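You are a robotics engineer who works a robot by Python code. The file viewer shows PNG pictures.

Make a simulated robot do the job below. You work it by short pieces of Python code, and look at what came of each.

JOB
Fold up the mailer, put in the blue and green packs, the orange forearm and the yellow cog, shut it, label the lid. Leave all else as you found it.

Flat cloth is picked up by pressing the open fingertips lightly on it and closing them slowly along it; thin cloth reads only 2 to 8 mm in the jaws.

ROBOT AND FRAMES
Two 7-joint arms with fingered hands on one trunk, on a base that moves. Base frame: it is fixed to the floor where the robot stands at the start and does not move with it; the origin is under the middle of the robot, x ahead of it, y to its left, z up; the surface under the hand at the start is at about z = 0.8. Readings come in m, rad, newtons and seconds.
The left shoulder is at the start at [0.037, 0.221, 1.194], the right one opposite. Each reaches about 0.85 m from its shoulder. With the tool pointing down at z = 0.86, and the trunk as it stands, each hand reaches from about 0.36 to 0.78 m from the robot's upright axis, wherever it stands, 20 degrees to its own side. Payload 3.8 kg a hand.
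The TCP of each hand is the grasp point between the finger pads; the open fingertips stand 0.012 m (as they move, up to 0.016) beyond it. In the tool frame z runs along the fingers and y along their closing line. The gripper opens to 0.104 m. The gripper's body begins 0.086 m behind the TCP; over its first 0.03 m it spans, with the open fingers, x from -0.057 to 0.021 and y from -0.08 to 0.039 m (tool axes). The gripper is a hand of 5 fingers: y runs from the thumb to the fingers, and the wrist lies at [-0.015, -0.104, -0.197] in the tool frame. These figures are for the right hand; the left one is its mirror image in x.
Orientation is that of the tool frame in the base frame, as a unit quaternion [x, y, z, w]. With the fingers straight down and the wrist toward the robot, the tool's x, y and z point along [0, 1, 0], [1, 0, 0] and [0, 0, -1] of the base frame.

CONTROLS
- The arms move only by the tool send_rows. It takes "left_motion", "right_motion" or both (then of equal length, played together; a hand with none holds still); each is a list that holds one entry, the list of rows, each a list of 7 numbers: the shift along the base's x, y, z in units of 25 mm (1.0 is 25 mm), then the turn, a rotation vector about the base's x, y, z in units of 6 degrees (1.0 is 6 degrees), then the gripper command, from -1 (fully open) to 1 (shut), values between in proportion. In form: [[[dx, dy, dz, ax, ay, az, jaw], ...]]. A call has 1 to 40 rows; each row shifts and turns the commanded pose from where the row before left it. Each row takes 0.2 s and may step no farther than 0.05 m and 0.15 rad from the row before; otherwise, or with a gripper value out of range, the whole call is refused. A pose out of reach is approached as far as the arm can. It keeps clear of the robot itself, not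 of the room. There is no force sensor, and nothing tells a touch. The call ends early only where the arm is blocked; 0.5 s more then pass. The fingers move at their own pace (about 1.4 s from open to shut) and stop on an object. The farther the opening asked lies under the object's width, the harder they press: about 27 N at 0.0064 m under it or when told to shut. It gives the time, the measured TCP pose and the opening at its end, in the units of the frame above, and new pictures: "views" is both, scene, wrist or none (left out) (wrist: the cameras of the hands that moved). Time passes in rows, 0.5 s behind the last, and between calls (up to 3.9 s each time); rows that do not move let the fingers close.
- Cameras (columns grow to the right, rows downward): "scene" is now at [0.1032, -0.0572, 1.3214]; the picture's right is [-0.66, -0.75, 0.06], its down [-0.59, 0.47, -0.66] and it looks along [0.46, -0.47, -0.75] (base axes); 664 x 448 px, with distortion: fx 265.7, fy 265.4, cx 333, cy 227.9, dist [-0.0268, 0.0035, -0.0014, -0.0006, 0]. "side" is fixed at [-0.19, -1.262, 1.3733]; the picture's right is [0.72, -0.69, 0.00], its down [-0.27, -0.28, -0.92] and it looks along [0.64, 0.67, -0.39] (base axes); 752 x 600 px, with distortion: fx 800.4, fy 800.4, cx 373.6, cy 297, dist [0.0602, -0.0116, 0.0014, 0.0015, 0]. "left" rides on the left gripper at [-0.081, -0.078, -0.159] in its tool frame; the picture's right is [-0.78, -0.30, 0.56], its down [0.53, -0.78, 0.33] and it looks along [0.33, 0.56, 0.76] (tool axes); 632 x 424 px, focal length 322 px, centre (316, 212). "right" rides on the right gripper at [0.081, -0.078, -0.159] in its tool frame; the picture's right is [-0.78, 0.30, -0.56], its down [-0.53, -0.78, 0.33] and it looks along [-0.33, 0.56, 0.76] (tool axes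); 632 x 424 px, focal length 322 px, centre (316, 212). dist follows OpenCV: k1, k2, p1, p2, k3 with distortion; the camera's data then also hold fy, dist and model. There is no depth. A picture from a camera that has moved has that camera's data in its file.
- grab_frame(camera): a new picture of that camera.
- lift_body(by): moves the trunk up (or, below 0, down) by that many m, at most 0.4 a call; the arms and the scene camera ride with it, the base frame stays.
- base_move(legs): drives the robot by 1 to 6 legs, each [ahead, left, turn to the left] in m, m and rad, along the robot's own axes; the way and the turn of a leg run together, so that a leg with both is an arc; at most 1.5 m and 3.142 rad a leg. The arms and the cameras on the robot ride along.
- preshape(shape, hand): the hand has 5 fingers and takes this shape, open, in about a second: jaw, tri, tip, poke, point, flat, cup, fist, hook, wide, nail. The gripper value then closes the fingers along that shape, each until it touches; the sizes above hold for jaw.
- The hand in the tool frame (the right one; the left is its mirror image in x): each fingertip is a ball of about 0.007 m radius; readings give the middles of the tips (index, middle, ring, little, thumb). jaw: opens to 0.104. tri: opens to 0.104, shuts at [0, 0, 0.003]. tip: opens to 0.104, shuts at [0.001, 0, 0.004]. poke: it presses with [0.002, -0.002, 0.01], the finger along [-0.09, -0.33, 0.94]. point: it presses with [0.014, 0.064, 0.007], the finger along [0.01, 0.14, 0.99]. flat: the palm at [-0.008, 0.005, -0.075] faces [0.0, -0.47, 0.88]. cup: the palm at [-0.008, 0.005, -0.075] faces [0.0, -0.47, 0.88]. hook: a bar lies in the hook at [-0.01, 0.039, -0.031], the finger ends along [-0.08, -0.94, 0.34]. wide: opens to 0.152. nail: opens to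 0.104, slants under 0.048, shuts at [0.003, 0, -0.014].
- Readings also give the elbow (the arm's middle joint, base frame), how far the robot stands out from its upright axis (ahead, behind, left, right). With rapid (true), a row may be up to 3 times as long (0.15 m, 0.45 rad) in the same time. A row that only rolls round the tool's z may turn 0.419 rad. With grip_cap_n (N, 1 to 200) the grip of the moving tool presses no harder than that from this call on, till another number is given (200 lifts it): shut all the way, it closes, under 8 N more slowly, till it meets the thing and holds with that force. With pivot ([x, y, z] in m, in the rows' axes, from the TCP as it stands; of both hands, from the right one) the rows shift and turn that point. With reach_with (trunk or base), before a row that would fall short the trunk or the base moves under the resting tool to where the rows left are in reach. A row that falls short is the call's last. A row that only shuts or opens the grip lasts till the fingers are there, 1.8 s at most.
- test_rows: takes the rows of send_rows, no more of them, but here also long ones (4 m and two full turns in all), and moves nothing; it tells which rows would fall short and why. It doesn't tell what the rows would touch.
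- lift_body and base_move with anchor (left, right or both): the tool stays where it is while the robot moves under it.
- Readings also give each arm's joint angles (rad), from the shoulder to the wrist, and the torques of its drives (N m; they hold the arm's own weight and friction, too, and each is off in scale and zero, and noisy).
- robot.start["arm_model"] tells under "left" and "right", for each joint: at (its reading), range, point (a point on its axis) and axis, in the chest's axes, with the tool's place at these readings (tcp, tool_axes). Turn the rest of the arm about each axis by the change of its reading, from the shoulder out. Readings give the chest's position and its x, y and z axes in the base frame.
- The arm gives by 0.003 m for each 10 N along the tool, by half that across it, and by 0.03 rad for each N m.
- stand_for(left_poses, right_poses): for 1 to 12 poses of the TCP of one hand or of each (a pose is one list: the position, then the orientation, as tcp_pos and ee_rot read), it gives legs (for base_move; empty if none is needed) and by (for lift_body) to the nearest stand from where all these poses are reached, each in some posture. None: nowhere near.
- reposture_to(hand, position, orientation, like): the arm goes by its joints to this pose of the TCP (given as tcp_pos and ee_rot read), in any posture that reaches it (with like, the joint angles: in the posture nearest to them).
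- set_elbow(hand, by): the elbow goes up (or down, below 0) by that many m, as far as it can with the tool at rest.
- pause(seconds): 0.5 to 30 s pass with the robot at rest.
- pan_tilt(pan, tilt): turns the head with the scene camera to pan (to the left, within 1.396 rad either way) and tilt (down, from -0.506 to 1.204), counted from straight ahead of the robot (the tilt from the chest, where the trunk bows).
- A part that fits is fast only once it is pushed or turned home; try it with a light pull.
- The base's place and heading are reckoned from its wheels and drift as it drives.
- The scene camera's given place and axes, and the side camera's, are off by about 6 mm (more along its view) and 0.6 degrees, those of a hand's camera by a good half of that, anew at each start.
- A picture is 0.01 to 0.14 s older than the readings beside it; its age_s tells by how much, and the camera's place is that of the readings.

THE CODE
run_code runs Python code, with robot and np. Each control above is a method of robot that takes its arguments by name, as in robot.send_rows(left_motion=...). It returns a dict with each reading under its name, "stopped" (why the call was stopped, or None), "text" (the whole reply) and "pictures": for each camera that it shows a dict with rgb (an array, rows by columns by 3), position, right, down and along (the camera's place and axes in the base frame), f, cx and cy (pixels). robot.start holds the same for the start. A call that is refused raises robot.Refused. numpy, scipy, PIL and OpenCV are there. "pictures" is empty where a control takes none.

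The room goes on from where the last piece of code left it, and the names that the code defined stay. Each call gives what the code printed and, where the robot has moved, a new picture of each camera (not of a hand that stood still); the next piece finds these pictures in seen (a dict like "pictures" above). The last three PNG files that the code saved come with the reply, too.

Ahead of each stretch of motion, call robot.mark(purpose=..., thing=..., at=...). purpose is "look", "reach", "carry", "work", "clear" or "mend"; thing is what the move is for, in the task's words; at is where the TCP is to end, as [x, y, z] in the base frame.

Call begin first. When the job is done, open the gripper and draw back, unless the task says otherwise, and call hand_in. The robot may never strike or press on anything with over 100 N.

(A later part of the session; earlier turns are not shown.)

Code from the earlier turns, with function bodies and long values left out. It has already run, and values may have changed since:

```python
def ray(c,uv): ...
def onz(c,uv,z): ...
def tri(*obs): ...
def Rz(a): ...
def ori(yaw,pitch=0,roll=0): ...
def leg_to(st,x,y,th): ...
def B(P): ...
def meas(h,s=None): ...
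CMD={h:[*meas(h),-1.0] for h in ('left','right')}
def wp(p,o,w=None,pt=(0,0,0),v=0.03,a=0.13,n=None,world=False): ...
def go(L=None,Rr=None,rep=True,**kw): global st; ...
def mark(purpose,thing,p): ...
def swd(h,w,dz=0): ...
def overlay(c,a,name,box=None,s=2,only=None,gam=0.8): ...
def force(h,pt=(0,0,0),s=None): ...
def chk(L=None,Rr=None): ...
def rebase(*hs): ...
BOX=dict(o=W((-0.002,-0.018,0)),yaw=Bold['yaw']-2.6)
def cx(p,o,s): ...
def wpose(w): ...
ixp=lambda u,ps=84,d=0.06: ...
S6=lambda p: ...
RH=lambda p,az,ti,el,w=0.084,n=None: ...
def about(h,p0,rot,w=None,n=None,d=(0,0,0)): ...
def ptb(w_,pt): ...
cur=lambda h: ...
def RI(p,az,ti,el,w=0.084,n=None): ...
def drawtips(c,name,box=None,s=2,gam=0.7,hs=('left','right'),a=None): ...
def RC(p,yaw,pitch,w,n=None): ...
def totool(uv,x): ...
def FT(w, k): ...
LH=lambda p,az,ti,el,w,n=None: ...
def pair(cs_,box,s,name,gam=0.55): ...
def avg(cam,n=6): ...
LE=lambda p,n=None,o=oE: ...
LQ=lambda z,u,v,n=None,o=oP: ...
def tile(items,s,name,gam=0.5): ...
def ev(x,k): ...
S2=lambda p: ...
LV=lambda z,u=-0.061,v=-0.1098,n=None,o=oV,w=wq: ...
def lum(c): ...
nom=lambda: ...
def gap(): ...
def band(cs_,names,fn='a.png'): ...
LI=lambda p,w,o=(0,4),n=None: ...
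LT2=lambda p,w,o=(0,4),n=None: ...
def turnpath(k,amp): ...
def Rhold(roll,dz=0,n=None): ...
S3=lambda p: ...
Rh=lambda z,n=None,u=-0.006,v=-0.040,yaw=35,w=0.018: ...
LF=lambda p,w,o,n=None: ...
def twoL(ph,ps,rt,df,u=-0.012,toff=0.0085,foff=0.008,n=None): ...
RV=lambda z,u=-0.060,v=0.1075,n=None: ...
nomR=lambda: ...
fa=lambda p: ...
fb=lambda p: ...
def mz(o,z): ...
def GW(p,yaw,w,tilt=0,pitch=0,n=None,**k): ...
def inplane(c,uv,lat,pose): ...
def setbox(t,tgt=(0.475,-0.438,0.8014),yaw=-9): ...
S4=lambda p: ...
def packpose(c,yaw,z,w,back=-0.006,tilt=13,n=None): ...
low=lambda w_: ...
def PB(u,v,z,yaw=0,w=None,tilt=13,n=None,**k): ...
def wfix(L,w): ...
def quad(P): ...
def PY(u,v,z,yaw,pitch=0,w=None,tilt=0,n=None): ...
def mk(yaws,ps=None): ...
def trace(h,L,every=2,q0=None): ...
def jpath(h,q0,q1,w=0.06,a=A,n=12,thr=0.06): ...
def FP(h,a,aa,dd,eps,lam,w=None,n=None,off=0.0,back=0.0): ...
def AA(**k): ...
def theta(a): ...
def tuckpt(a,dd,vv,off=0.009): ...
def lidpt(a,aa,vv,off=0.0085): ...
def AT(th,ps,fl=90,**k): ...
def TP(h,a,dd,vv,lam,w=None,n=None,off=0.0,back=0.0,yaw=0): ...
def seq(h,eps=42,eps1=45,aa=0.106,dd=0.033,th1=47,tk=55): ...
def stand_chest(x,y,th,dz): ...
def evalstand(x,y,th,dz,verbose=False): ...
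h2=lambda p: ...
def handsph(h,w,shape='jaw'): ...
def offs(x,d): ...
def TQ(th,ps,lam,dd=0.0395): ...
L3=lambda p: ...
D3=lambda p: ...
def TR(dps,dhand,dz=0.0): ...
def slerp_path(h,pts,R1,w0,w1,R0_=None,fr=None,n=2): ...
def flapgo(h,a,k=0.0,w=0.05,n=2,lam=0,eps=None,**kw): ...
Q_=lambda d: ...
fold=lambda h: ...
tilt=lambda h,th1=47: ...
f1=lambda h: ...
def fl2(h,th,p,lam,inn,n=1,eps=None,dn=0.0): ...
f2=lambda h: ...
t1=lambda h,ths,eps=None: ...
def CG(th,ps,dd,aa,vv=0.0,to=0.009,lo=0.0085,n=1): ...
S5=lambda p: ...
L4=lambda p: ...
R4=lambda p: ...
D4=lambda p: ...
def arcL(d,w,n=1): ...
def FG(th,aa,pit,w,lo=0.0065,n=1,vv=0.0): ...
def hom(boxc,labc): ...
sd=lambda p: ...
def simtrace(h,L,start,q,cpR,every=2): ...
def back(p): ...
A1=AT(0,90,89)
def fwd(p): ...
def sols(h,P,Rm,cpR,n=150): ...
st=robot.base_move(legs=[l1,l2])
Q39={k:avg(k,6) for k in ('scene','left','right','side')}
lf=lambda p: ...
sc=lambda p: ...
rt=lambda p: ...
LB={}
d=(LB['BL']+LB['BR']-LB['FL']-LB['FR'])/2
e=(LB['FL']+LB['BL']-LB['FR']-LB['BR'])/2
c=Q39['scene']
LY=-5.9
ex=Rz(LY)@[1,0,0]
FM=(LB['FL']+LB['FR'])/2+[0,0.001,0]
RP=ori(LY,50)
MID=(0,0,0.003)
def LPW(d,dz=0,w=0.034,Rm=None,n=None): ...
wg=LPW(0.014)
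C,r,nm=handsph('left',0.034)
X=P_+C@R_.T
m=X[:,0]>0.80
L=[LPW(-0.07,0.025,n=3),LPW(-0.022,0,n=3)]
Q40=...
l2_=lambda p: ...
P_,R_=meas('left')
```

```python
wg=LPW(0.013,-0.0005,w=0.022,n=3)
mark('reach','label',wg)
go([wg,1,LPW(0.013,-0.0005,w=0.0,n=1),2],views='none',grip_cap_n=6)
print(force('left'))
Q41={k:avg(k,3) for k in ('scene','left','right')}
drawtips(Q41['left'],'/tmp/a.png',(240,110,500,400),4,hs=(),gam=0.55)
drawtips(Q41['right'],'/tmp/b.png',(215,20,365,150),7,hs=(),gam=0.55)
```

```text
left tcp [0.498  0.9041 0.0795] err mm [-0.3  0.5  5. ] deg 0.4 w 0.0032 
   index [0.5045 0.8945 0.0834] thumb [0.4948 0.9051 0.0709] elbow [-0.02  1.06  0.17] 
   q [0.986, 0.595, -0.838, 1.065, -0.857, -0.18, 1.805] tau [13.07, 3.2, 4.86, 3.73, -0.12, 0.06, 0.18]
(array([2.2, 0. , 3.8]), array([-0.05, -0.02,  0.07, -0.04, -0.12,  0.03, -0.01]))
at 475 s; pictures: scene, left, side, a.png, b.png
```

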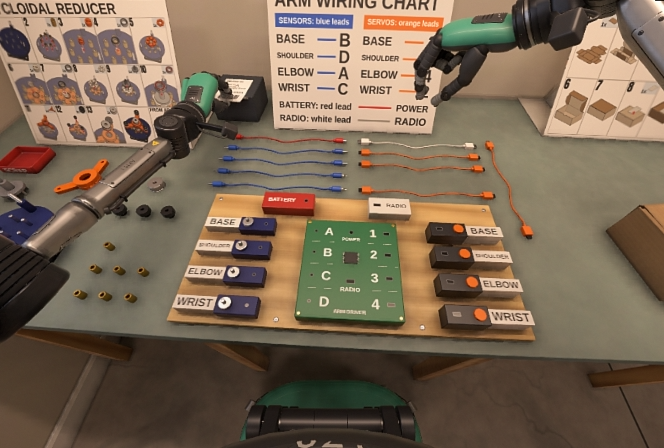

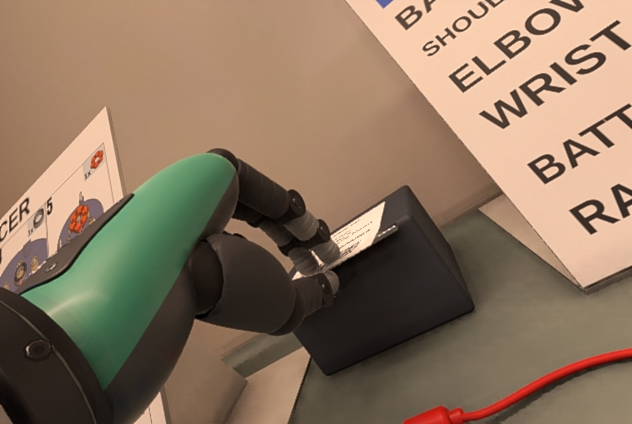

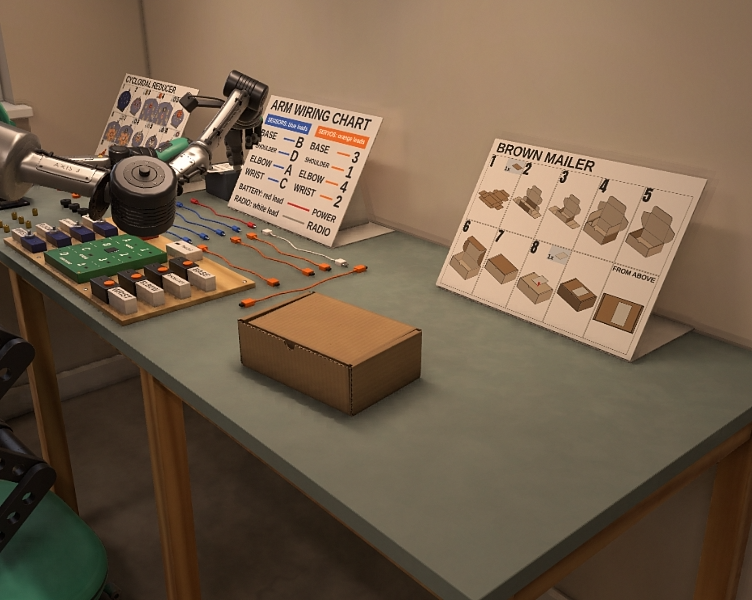

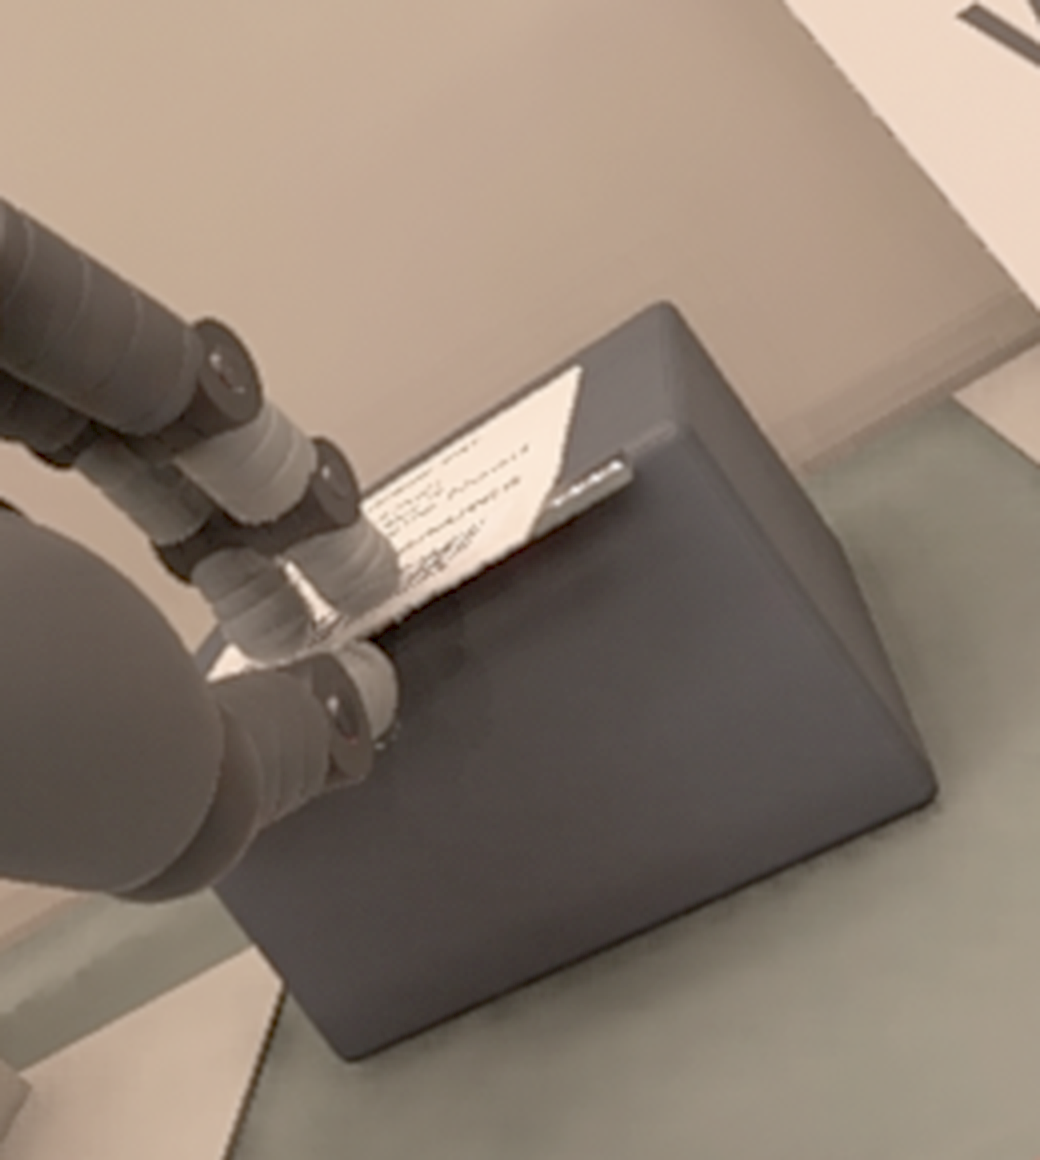

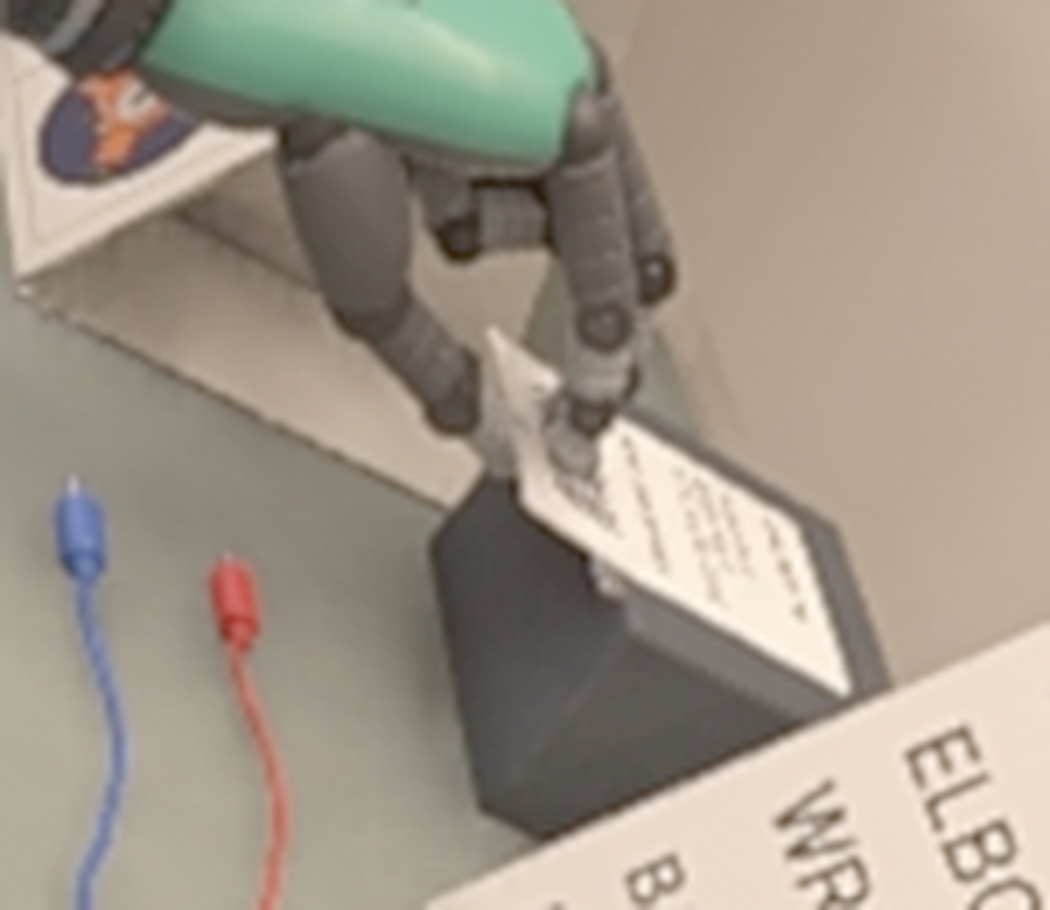

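```python
w1=LPW(0.016,0.022,w=0.0,n=3)
mark('work','label',LPW(0.024,0.05))
go([w1],views='none'); print(force('left'))
Q42={k:avg(k,2) for k in ('scene','left','right')}
drawtips(Q42['left'],'/tmp/a.png',(240,110,500,400),3.5,hs=(),gam=0.55)
drawtips(Q42['right'],'/tmp/b.png',(215,20,365,150),7,hs=(),gam=0.55)
```

```text
left tcp [0.5019 0.9015 0.0981] err mm [ 0.6 -1.5  1.1] deg 0.2 w 0.0023 
   index [0.5065 0.8913 0.1002] thumb [0.4994 0.9018 0.0922] elbow [-0.02  1.07  0.19] 
   q [1.07, 0.648, -0.958, 1.1, -0.688, -0.222, 1.744] tau [17.17, 3.74, 6.67, 3.83, -0.08, -0.09, 0.2]
(array([ 0.3, -0. ,  0.2]), array([ 0.62,  0.41, -0.27, -0.34,  0.09,  0.13, -0.03]))
at 477 s; pictures: scene, left, side, a.png, b.png
```

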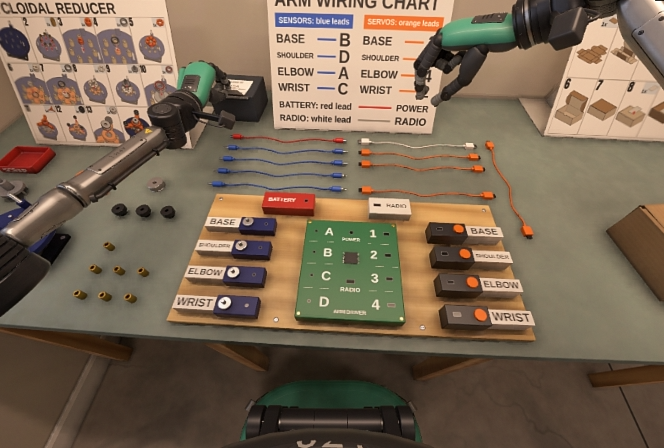

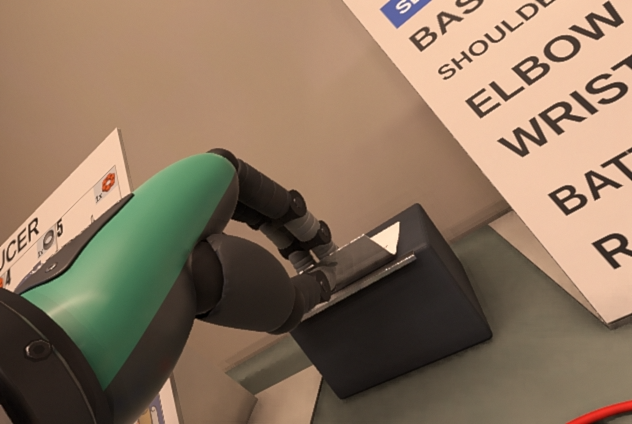

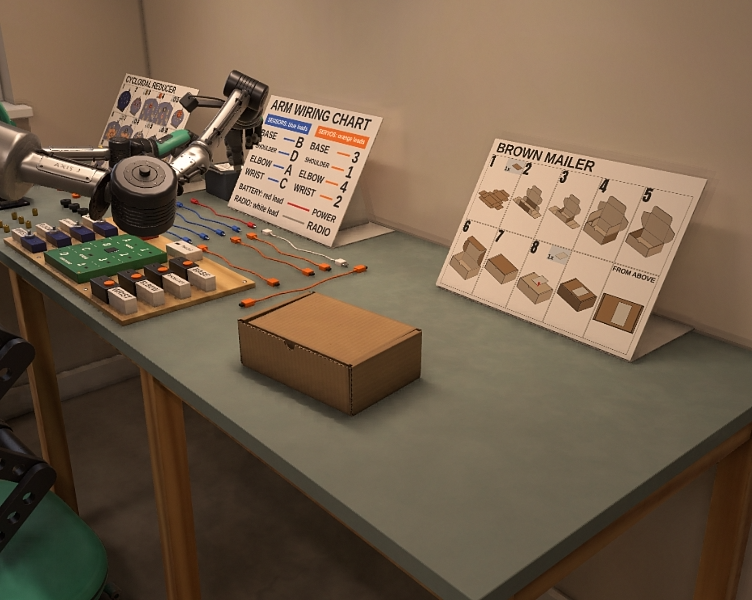

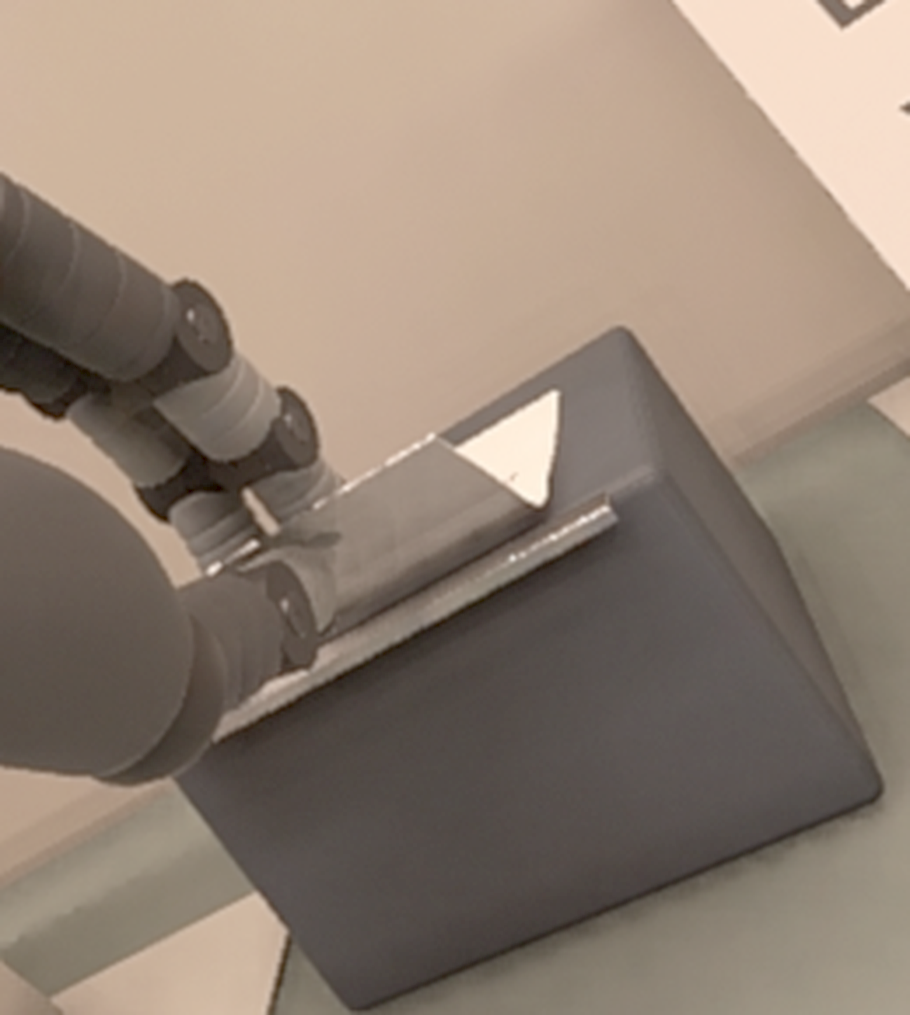

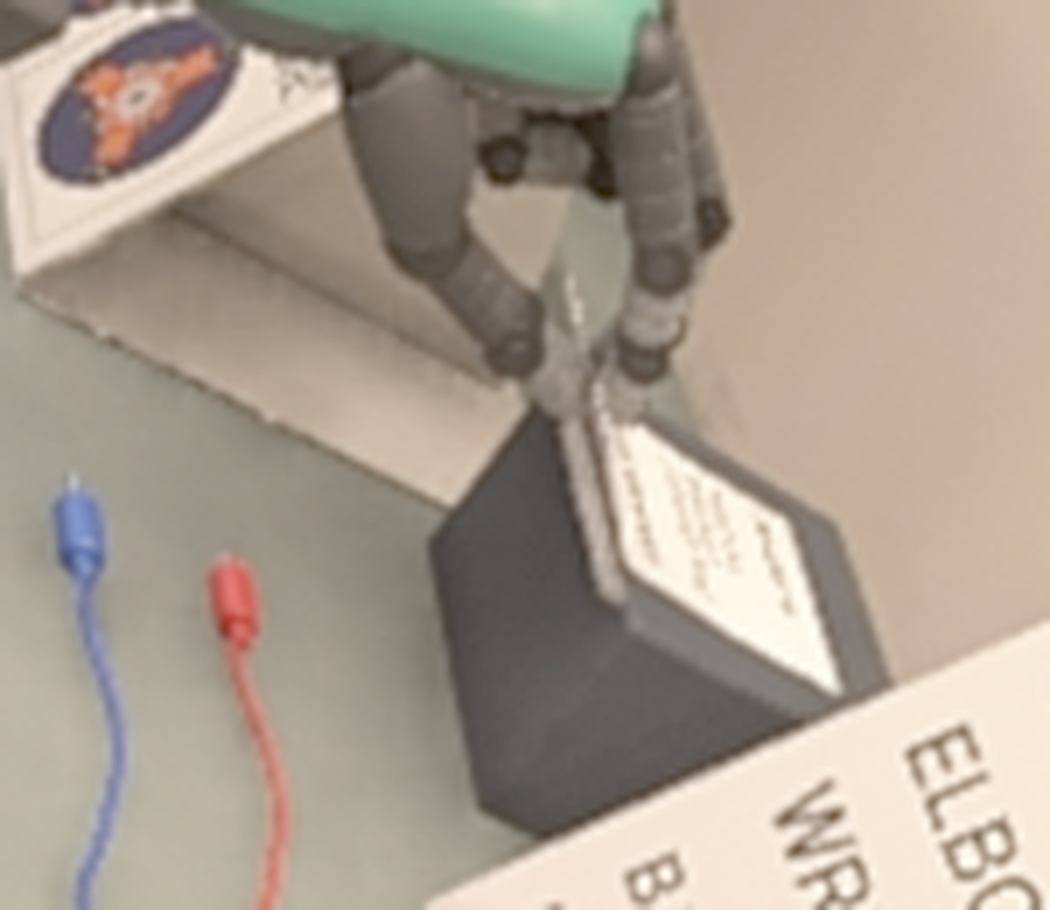

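```python
L=[LPW(0.012,0.075,w=0.0,Rm=ori(LY,54),n=4),LPW(-0.04,0.115,w=0.0,Rm=ori(-2,63),n=3),LPW(-0.14,0.13,w=0.0,Rm=ori(3,70),n=4)]
trace('left',L,3)
if chk(L):
    mark('carry','label',L[-1])
    go(L,views='none'); print(force('left'))
    Q43={k:avg(k,3) for k in ('scene','left','right','side')}
    drawtips(Q43['left'],'/tmp/a.png',(240,110,540,400),3.5,hs=(),gam=0.55)
    drawtips(Q43['right'],'/tmp/b.png',(100,0,400,180),4,hs=(),gam=0.55)
    drawtips(Q43['scene'],'/tmp/c.png',(100,0,300,150),6,hs=(),gam=0.55)
```

```text
0 [ 1.07  0.67 -0.96  1.13 -0.68 -0.24  1.74] 0.0002 elbow [0.39 0.62 0.99]
3 [ 1.1   0.72 -0.97  1.22 -0.63 -0.27  1.72] 0.0002 elbow [0.38 0.63 1.  ]
6 [ 0.9   0.84 -0.82  1.54 -0.81 -0.48  1.81] 0.0 elbow [0.34 0.66 0.99]
9 [ 0.69  1.01 -0.76  1.86 -0.91 -0.71  1.89] 0.0 elbow [0.29 0.7  0.99]
end [ 0.62  1.07 -0.74  1.95 -0.94 -0.8   1.91] 0.0
11 rows: ok
left tcp [0.3495 0.9331 0.2049] err mm [ 1.8 -0.4  0.8] deg 0.2 w 0.0023 
   index [0.3532 0.9241 0.2083] thumb [0.3492 0.9329 0.1985] elbow [-0.12  1.17  0.2 ] 
   q [0.651, 1.08, -0.777, 1.946, -0.946, -0.803, 1.937] tau [10.99, 6.35, 8.19, 3.02, -0.61, -0.3, 0.17]
(array([-4.6,  1.2,  1.1]), array([ 0.62, -0.32, -0.6 , -0.03, -0.03, -0.07, -0.06]))
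at 480 s; pictures: scene, left, side, a.png, b.png, c.png
```

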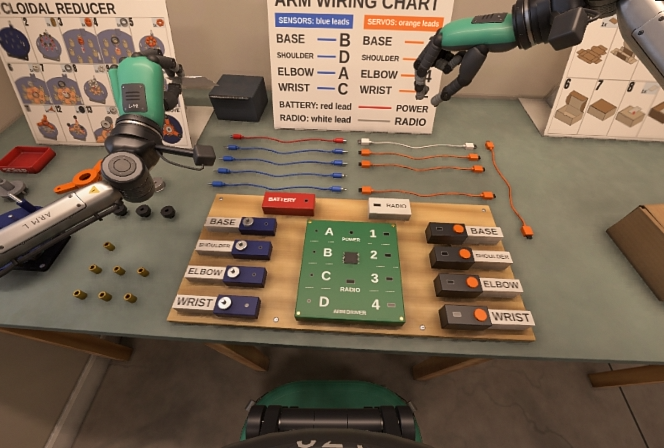

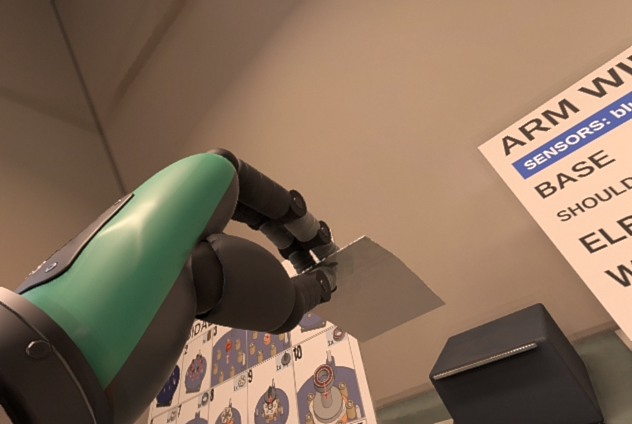

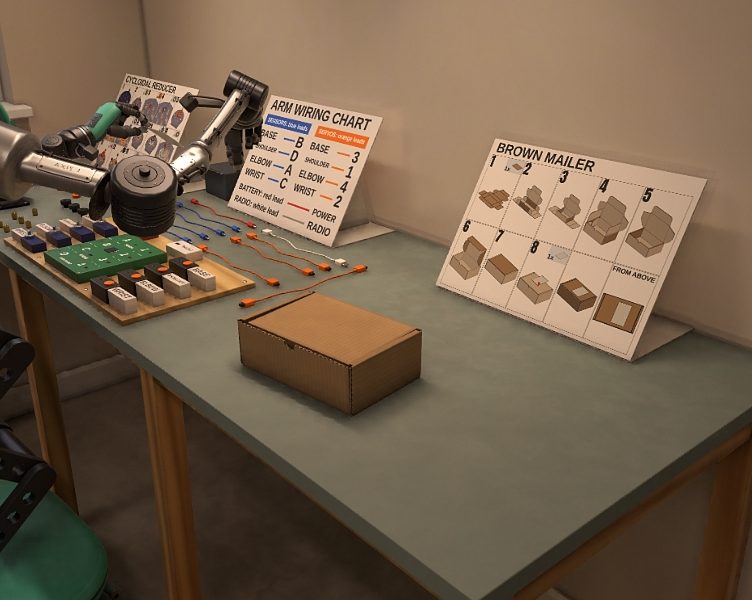

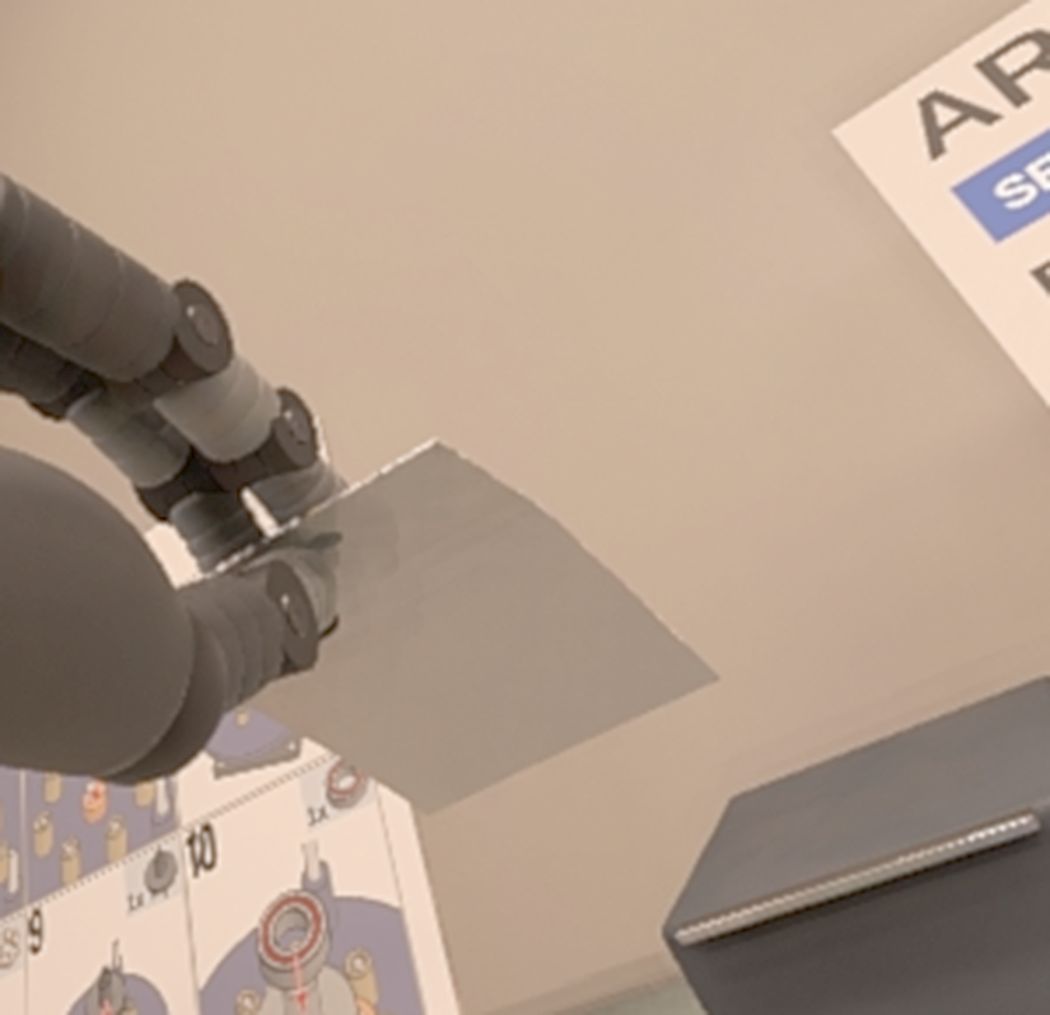

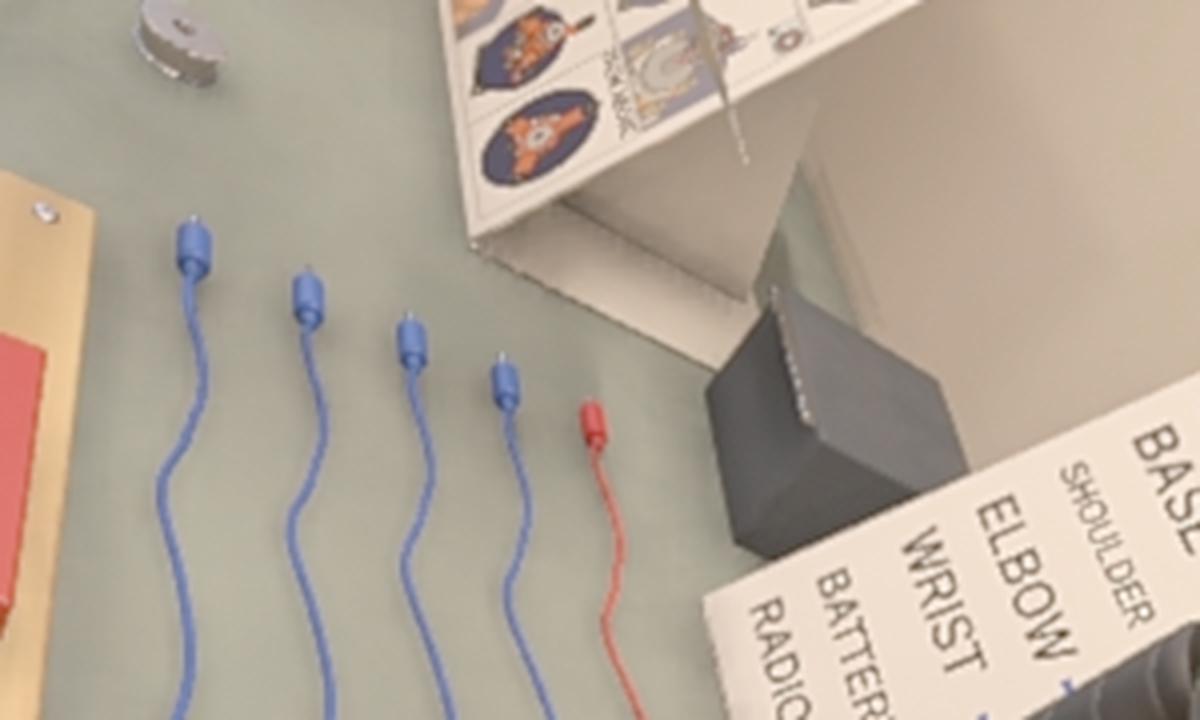

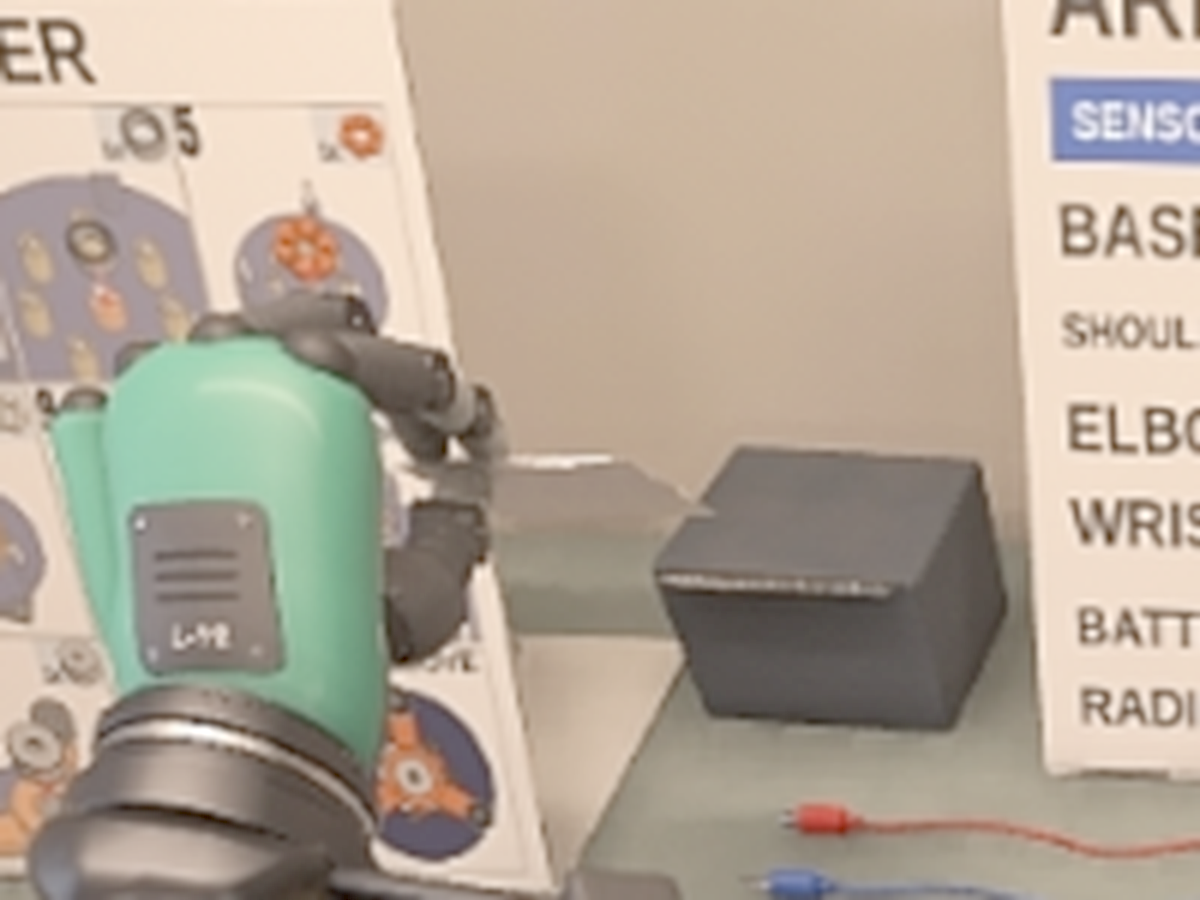

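```python
a_=lambda p:(Q43['left'],cx(p,(240,110),3.5)); b_=lambda p:(Q43['right'],cx(p,(100,0),4)); c_=lambda p:(Q43['scene'],cx(p,(100,0),6))
P_,R_=meas('left')
for nm_,o in dict(farR=[a_((719,679)),b_((746,163)),c_((716,515))],nearR=[a_((438,440)),c_((612,457))]).items():
    X,res=tri(*o); print(nm_,X,res,'tool',((X-P_)@R_).round(4),'rel',((X-P_)@Rz(3)).round(4))
x0,y0,h0=st['robot x, y, heading']
l1=leg_to(st,0.02,0.0,h0); 
d=Rz(-np.degrees(h0))[:2,:2]@np.array([-0.06-0.02,-0.47]); l2=[float(d[0]),float(d[1]),0.0]
print(l1,l2)
robot.mark(purpose='carry',thing='label',at=[0.585,-0.195,1.005])
st=robot.base_move(legs=[l1,l2])
print(st['stopped'],st['robot x, y, heading'],st['chest position'],st['left_grip_width'])
rebase('left','right'); print(CMD['left'][0],CMD['right'][0])
Q44={k:avg(k,6) for k in ('scene','left','right','side')}
overlay(Q44['scene'],A1,'/tmp/a.png',(240,100,440,240),6)
overlay(Q44['right'],A1,'/tmp/b.png',(40,40,340,360),3.5)
overlay(Q44['side'],A1,'/tmp/c.png',(220,270,440,430),6)
```

```text
farR [0.8517 0.4777 0.9462] [4.0, 1.5, 1.1] tool [-0.0411 -0.0281  0.0989] rel [ 0.0834 -0.0414 -0.0601]
nearR [0.7672 0.4725 1.0089] [13.8, 4.6] tool [-0.0421  0.002  -0.002 ] rel [-0.0013 -0.042   0.0026]
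[-0.10178433982314544, -0.23870642673955478, 0.0] [-0.07858964211526905, -0.47023788464158633, 0.0]
None [-0.0635, -0.4632, -0.014] [-0.0463, -0.4628, 1.1361] 0.0014
[ 0.5812 -0.1912  1.0053] [ 0.53   -0.6366  0.998 ]
at 485 s; pictures: scene, right, left, side, a.png, b.png, c.png
```

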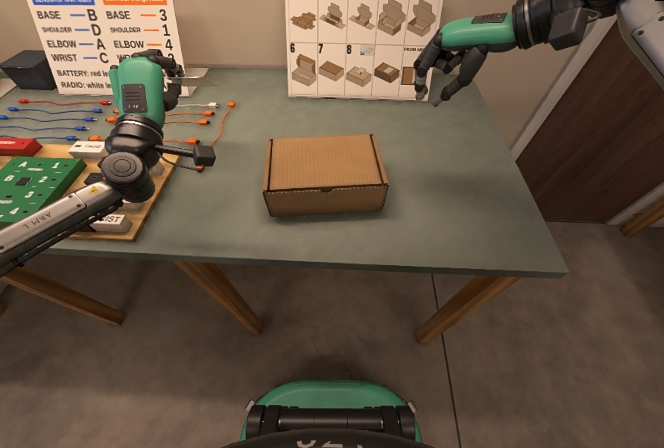

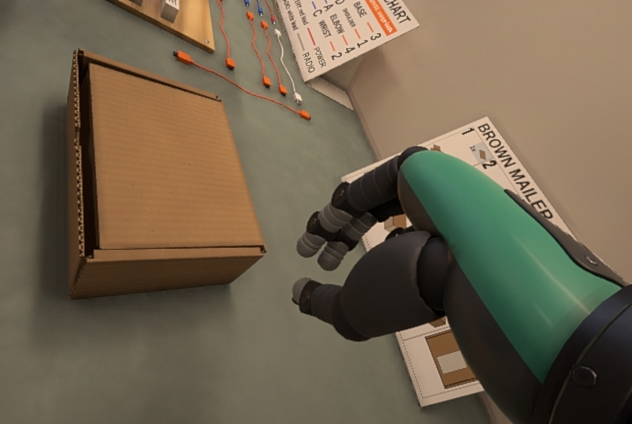

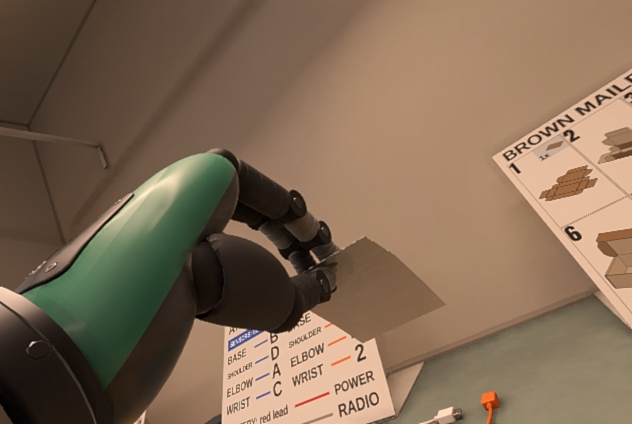

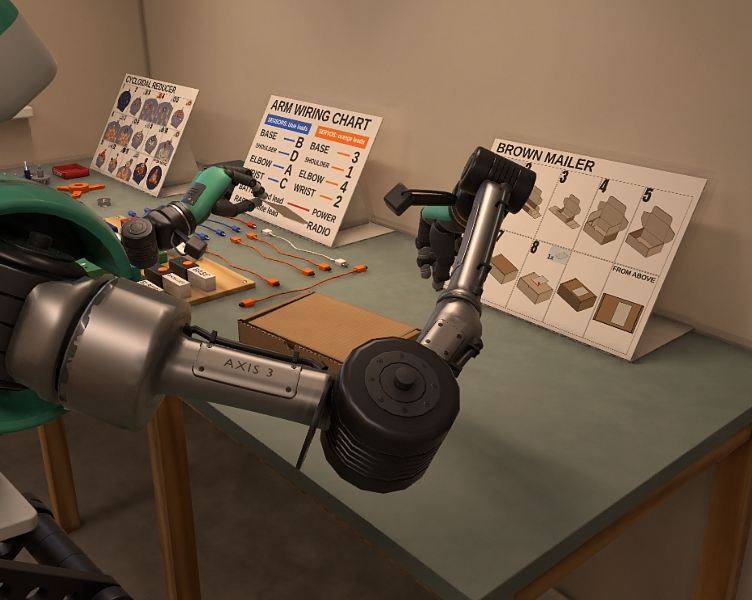

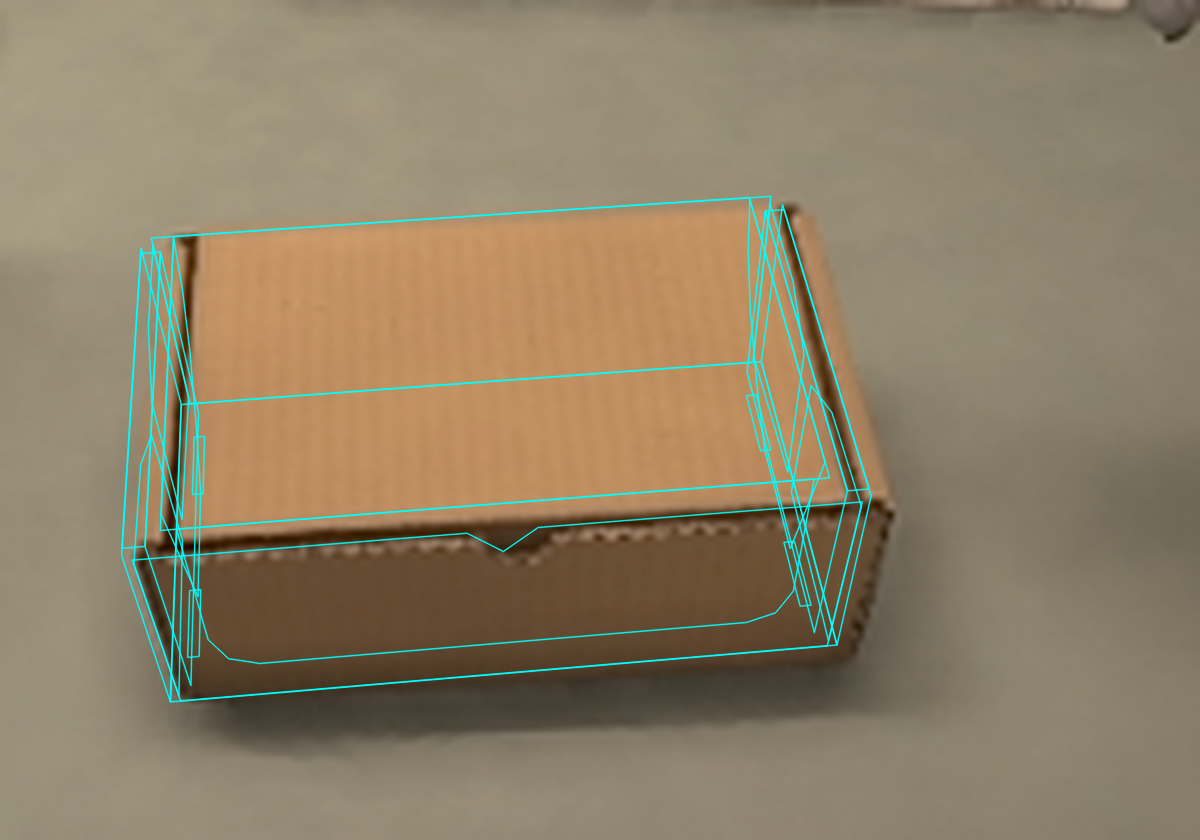

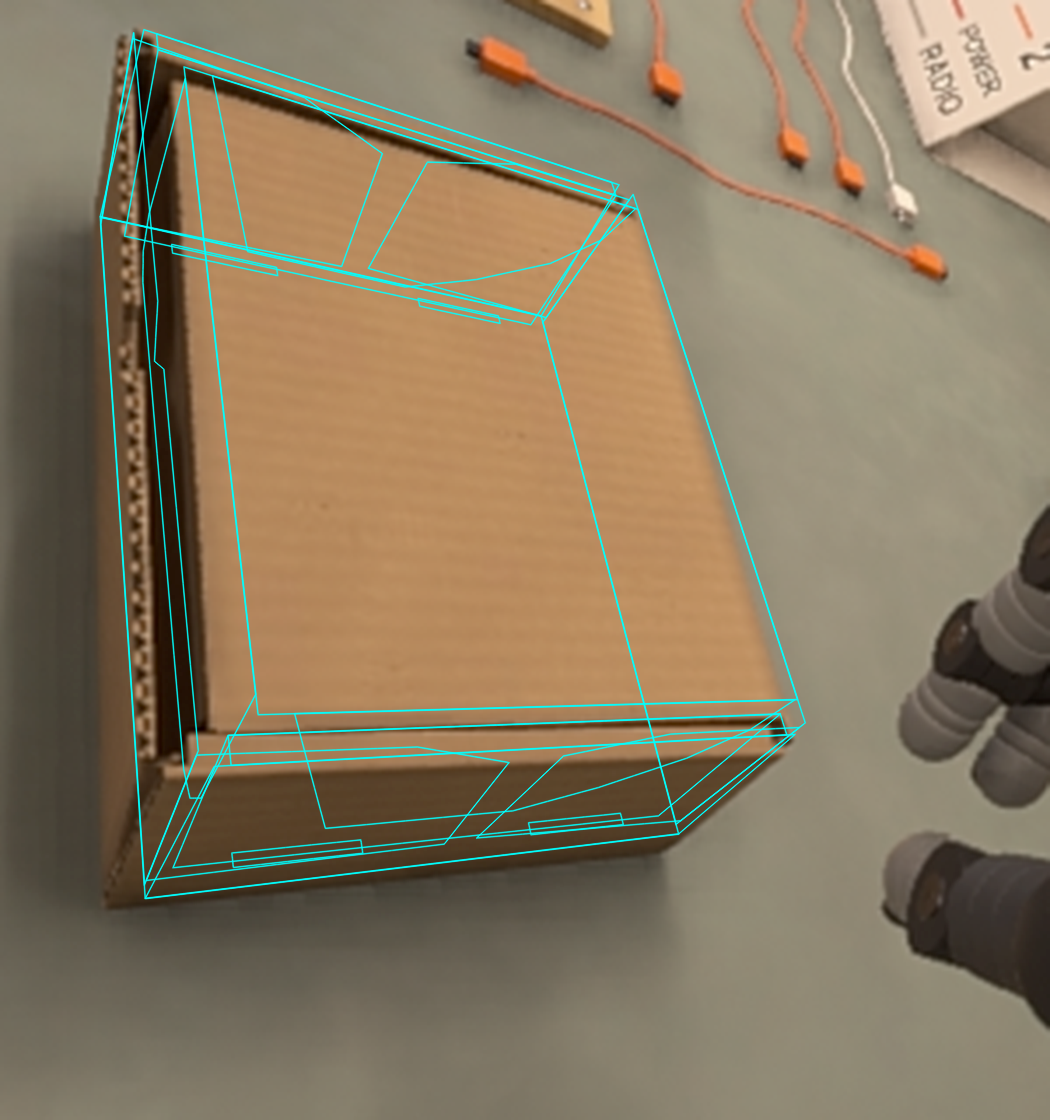

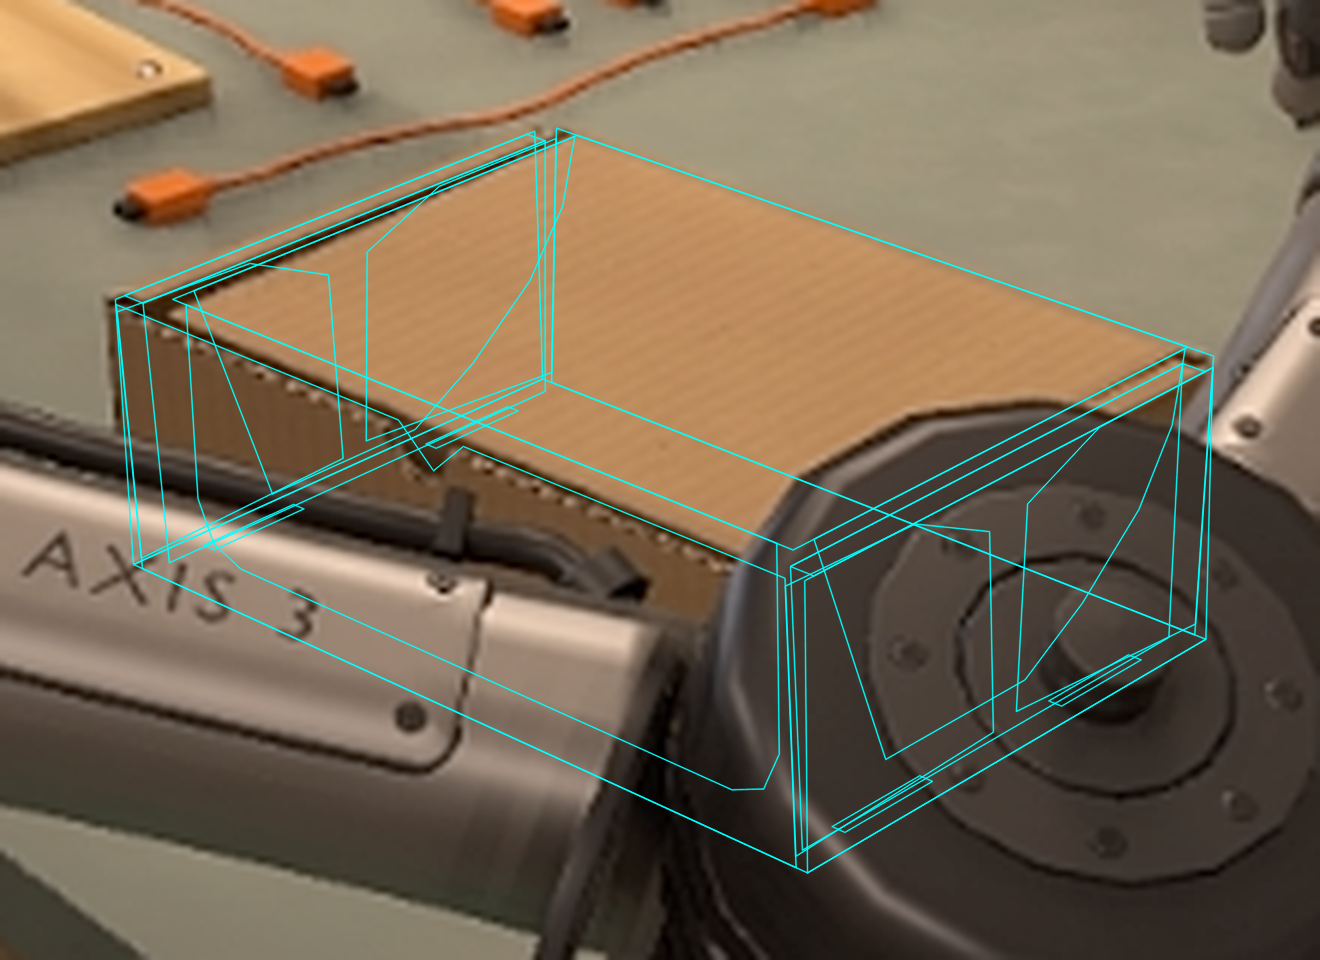

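```python
r_=lambda p:(Q44['right'],cx(p,(40,40),3.5)); s_=lambda p:(Q44['scene'],cx(p,(240,100),6))
LD={}
for nm_,o in dict(FL=[r_((172,83)),s_((177,540))],FR=[r_((208,731)),s_((848,498))],BR=[r_((775,718)),s_((783,205))],BL=[r_((628,213)),s_((197,236))],botFR=[r_((105,908)),s_((853,660))]).items():
    LD[nm_],res=tri(*o); print(nm_,LD[nm_],B(LD[nm_]),res)
ev=(LD['FL']+LD['BL']-LD['FR']-LD['BR'])/2; eu=(LD['BL']+LD['BR']-LD['FL']-LD['FR'])/2; LC=sum(LD[k] for k in ('FL','FR','BL','BR'))/4
print(np.degrees(np.arctan2(-ev[0],ev[1])),np.degrees(np.arctan2(eu[1],eu[0])),np.linalg.norm(ev),np.linalg.norm(eu),LC)
oldo,oldy=BOX['o'].copy(),BOX['yaw']
BOX['yaw']=float(np.degrees(np.arctan2(-ev[0],ev[1]))); BOX['o']=np.r_[(LC-Rz(BOX['yaw'])@[0.0065,0,0])[:2],0.8014]
print(BOX)
overlay(Q44['scene'],A1,'/tmp/a.png',(240,100,440,240),6,only=['lid','F','oR','oL'])
overlay(Q44['right'],A1,'/tmp/b.png',(40,40,340,360),3.5,only=['lid','F','oR','oL'])
tile([(Q43['left'],(270,200,470,360)),(Q44['left'],(270,200,470,360))],4,'/tmp/c.png',0.6)
```

```text
FL [ 0.4311 -0.3546  0.8744] [-0.0676  0.1001  0.073 ] [0.2, 0.1]
FR [ 0.444  -0.5632  0.8775] [-0.0747 -0.1089  0.0761] [0.3, 0.1]
BR [ 0.5821 -0.5552  0.884 ] [ 0.0635 -0.1141  0.0826] [0.3, 0.1]
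BL [ 0.5691 -0.3461  0.882 ] [0.0706 0.0952 0.0806] [0.4, 0.3]
botFR [ 0.4368 -0.5745  0.8054] [-0.083  -0.1194  0.004 ] [1.2, 0.4]
3.5550127507931686 3.410273612548583 0.20930293884430046 0.13845846351273672 [ 0.5065 -0.4548  0.8795]
{'o': array([ 0.5001, -0.4552,  0.8014]), 'yaw': 3.5550127507931686}
at 485 s; pictures: a.png, b.png, c.png
```

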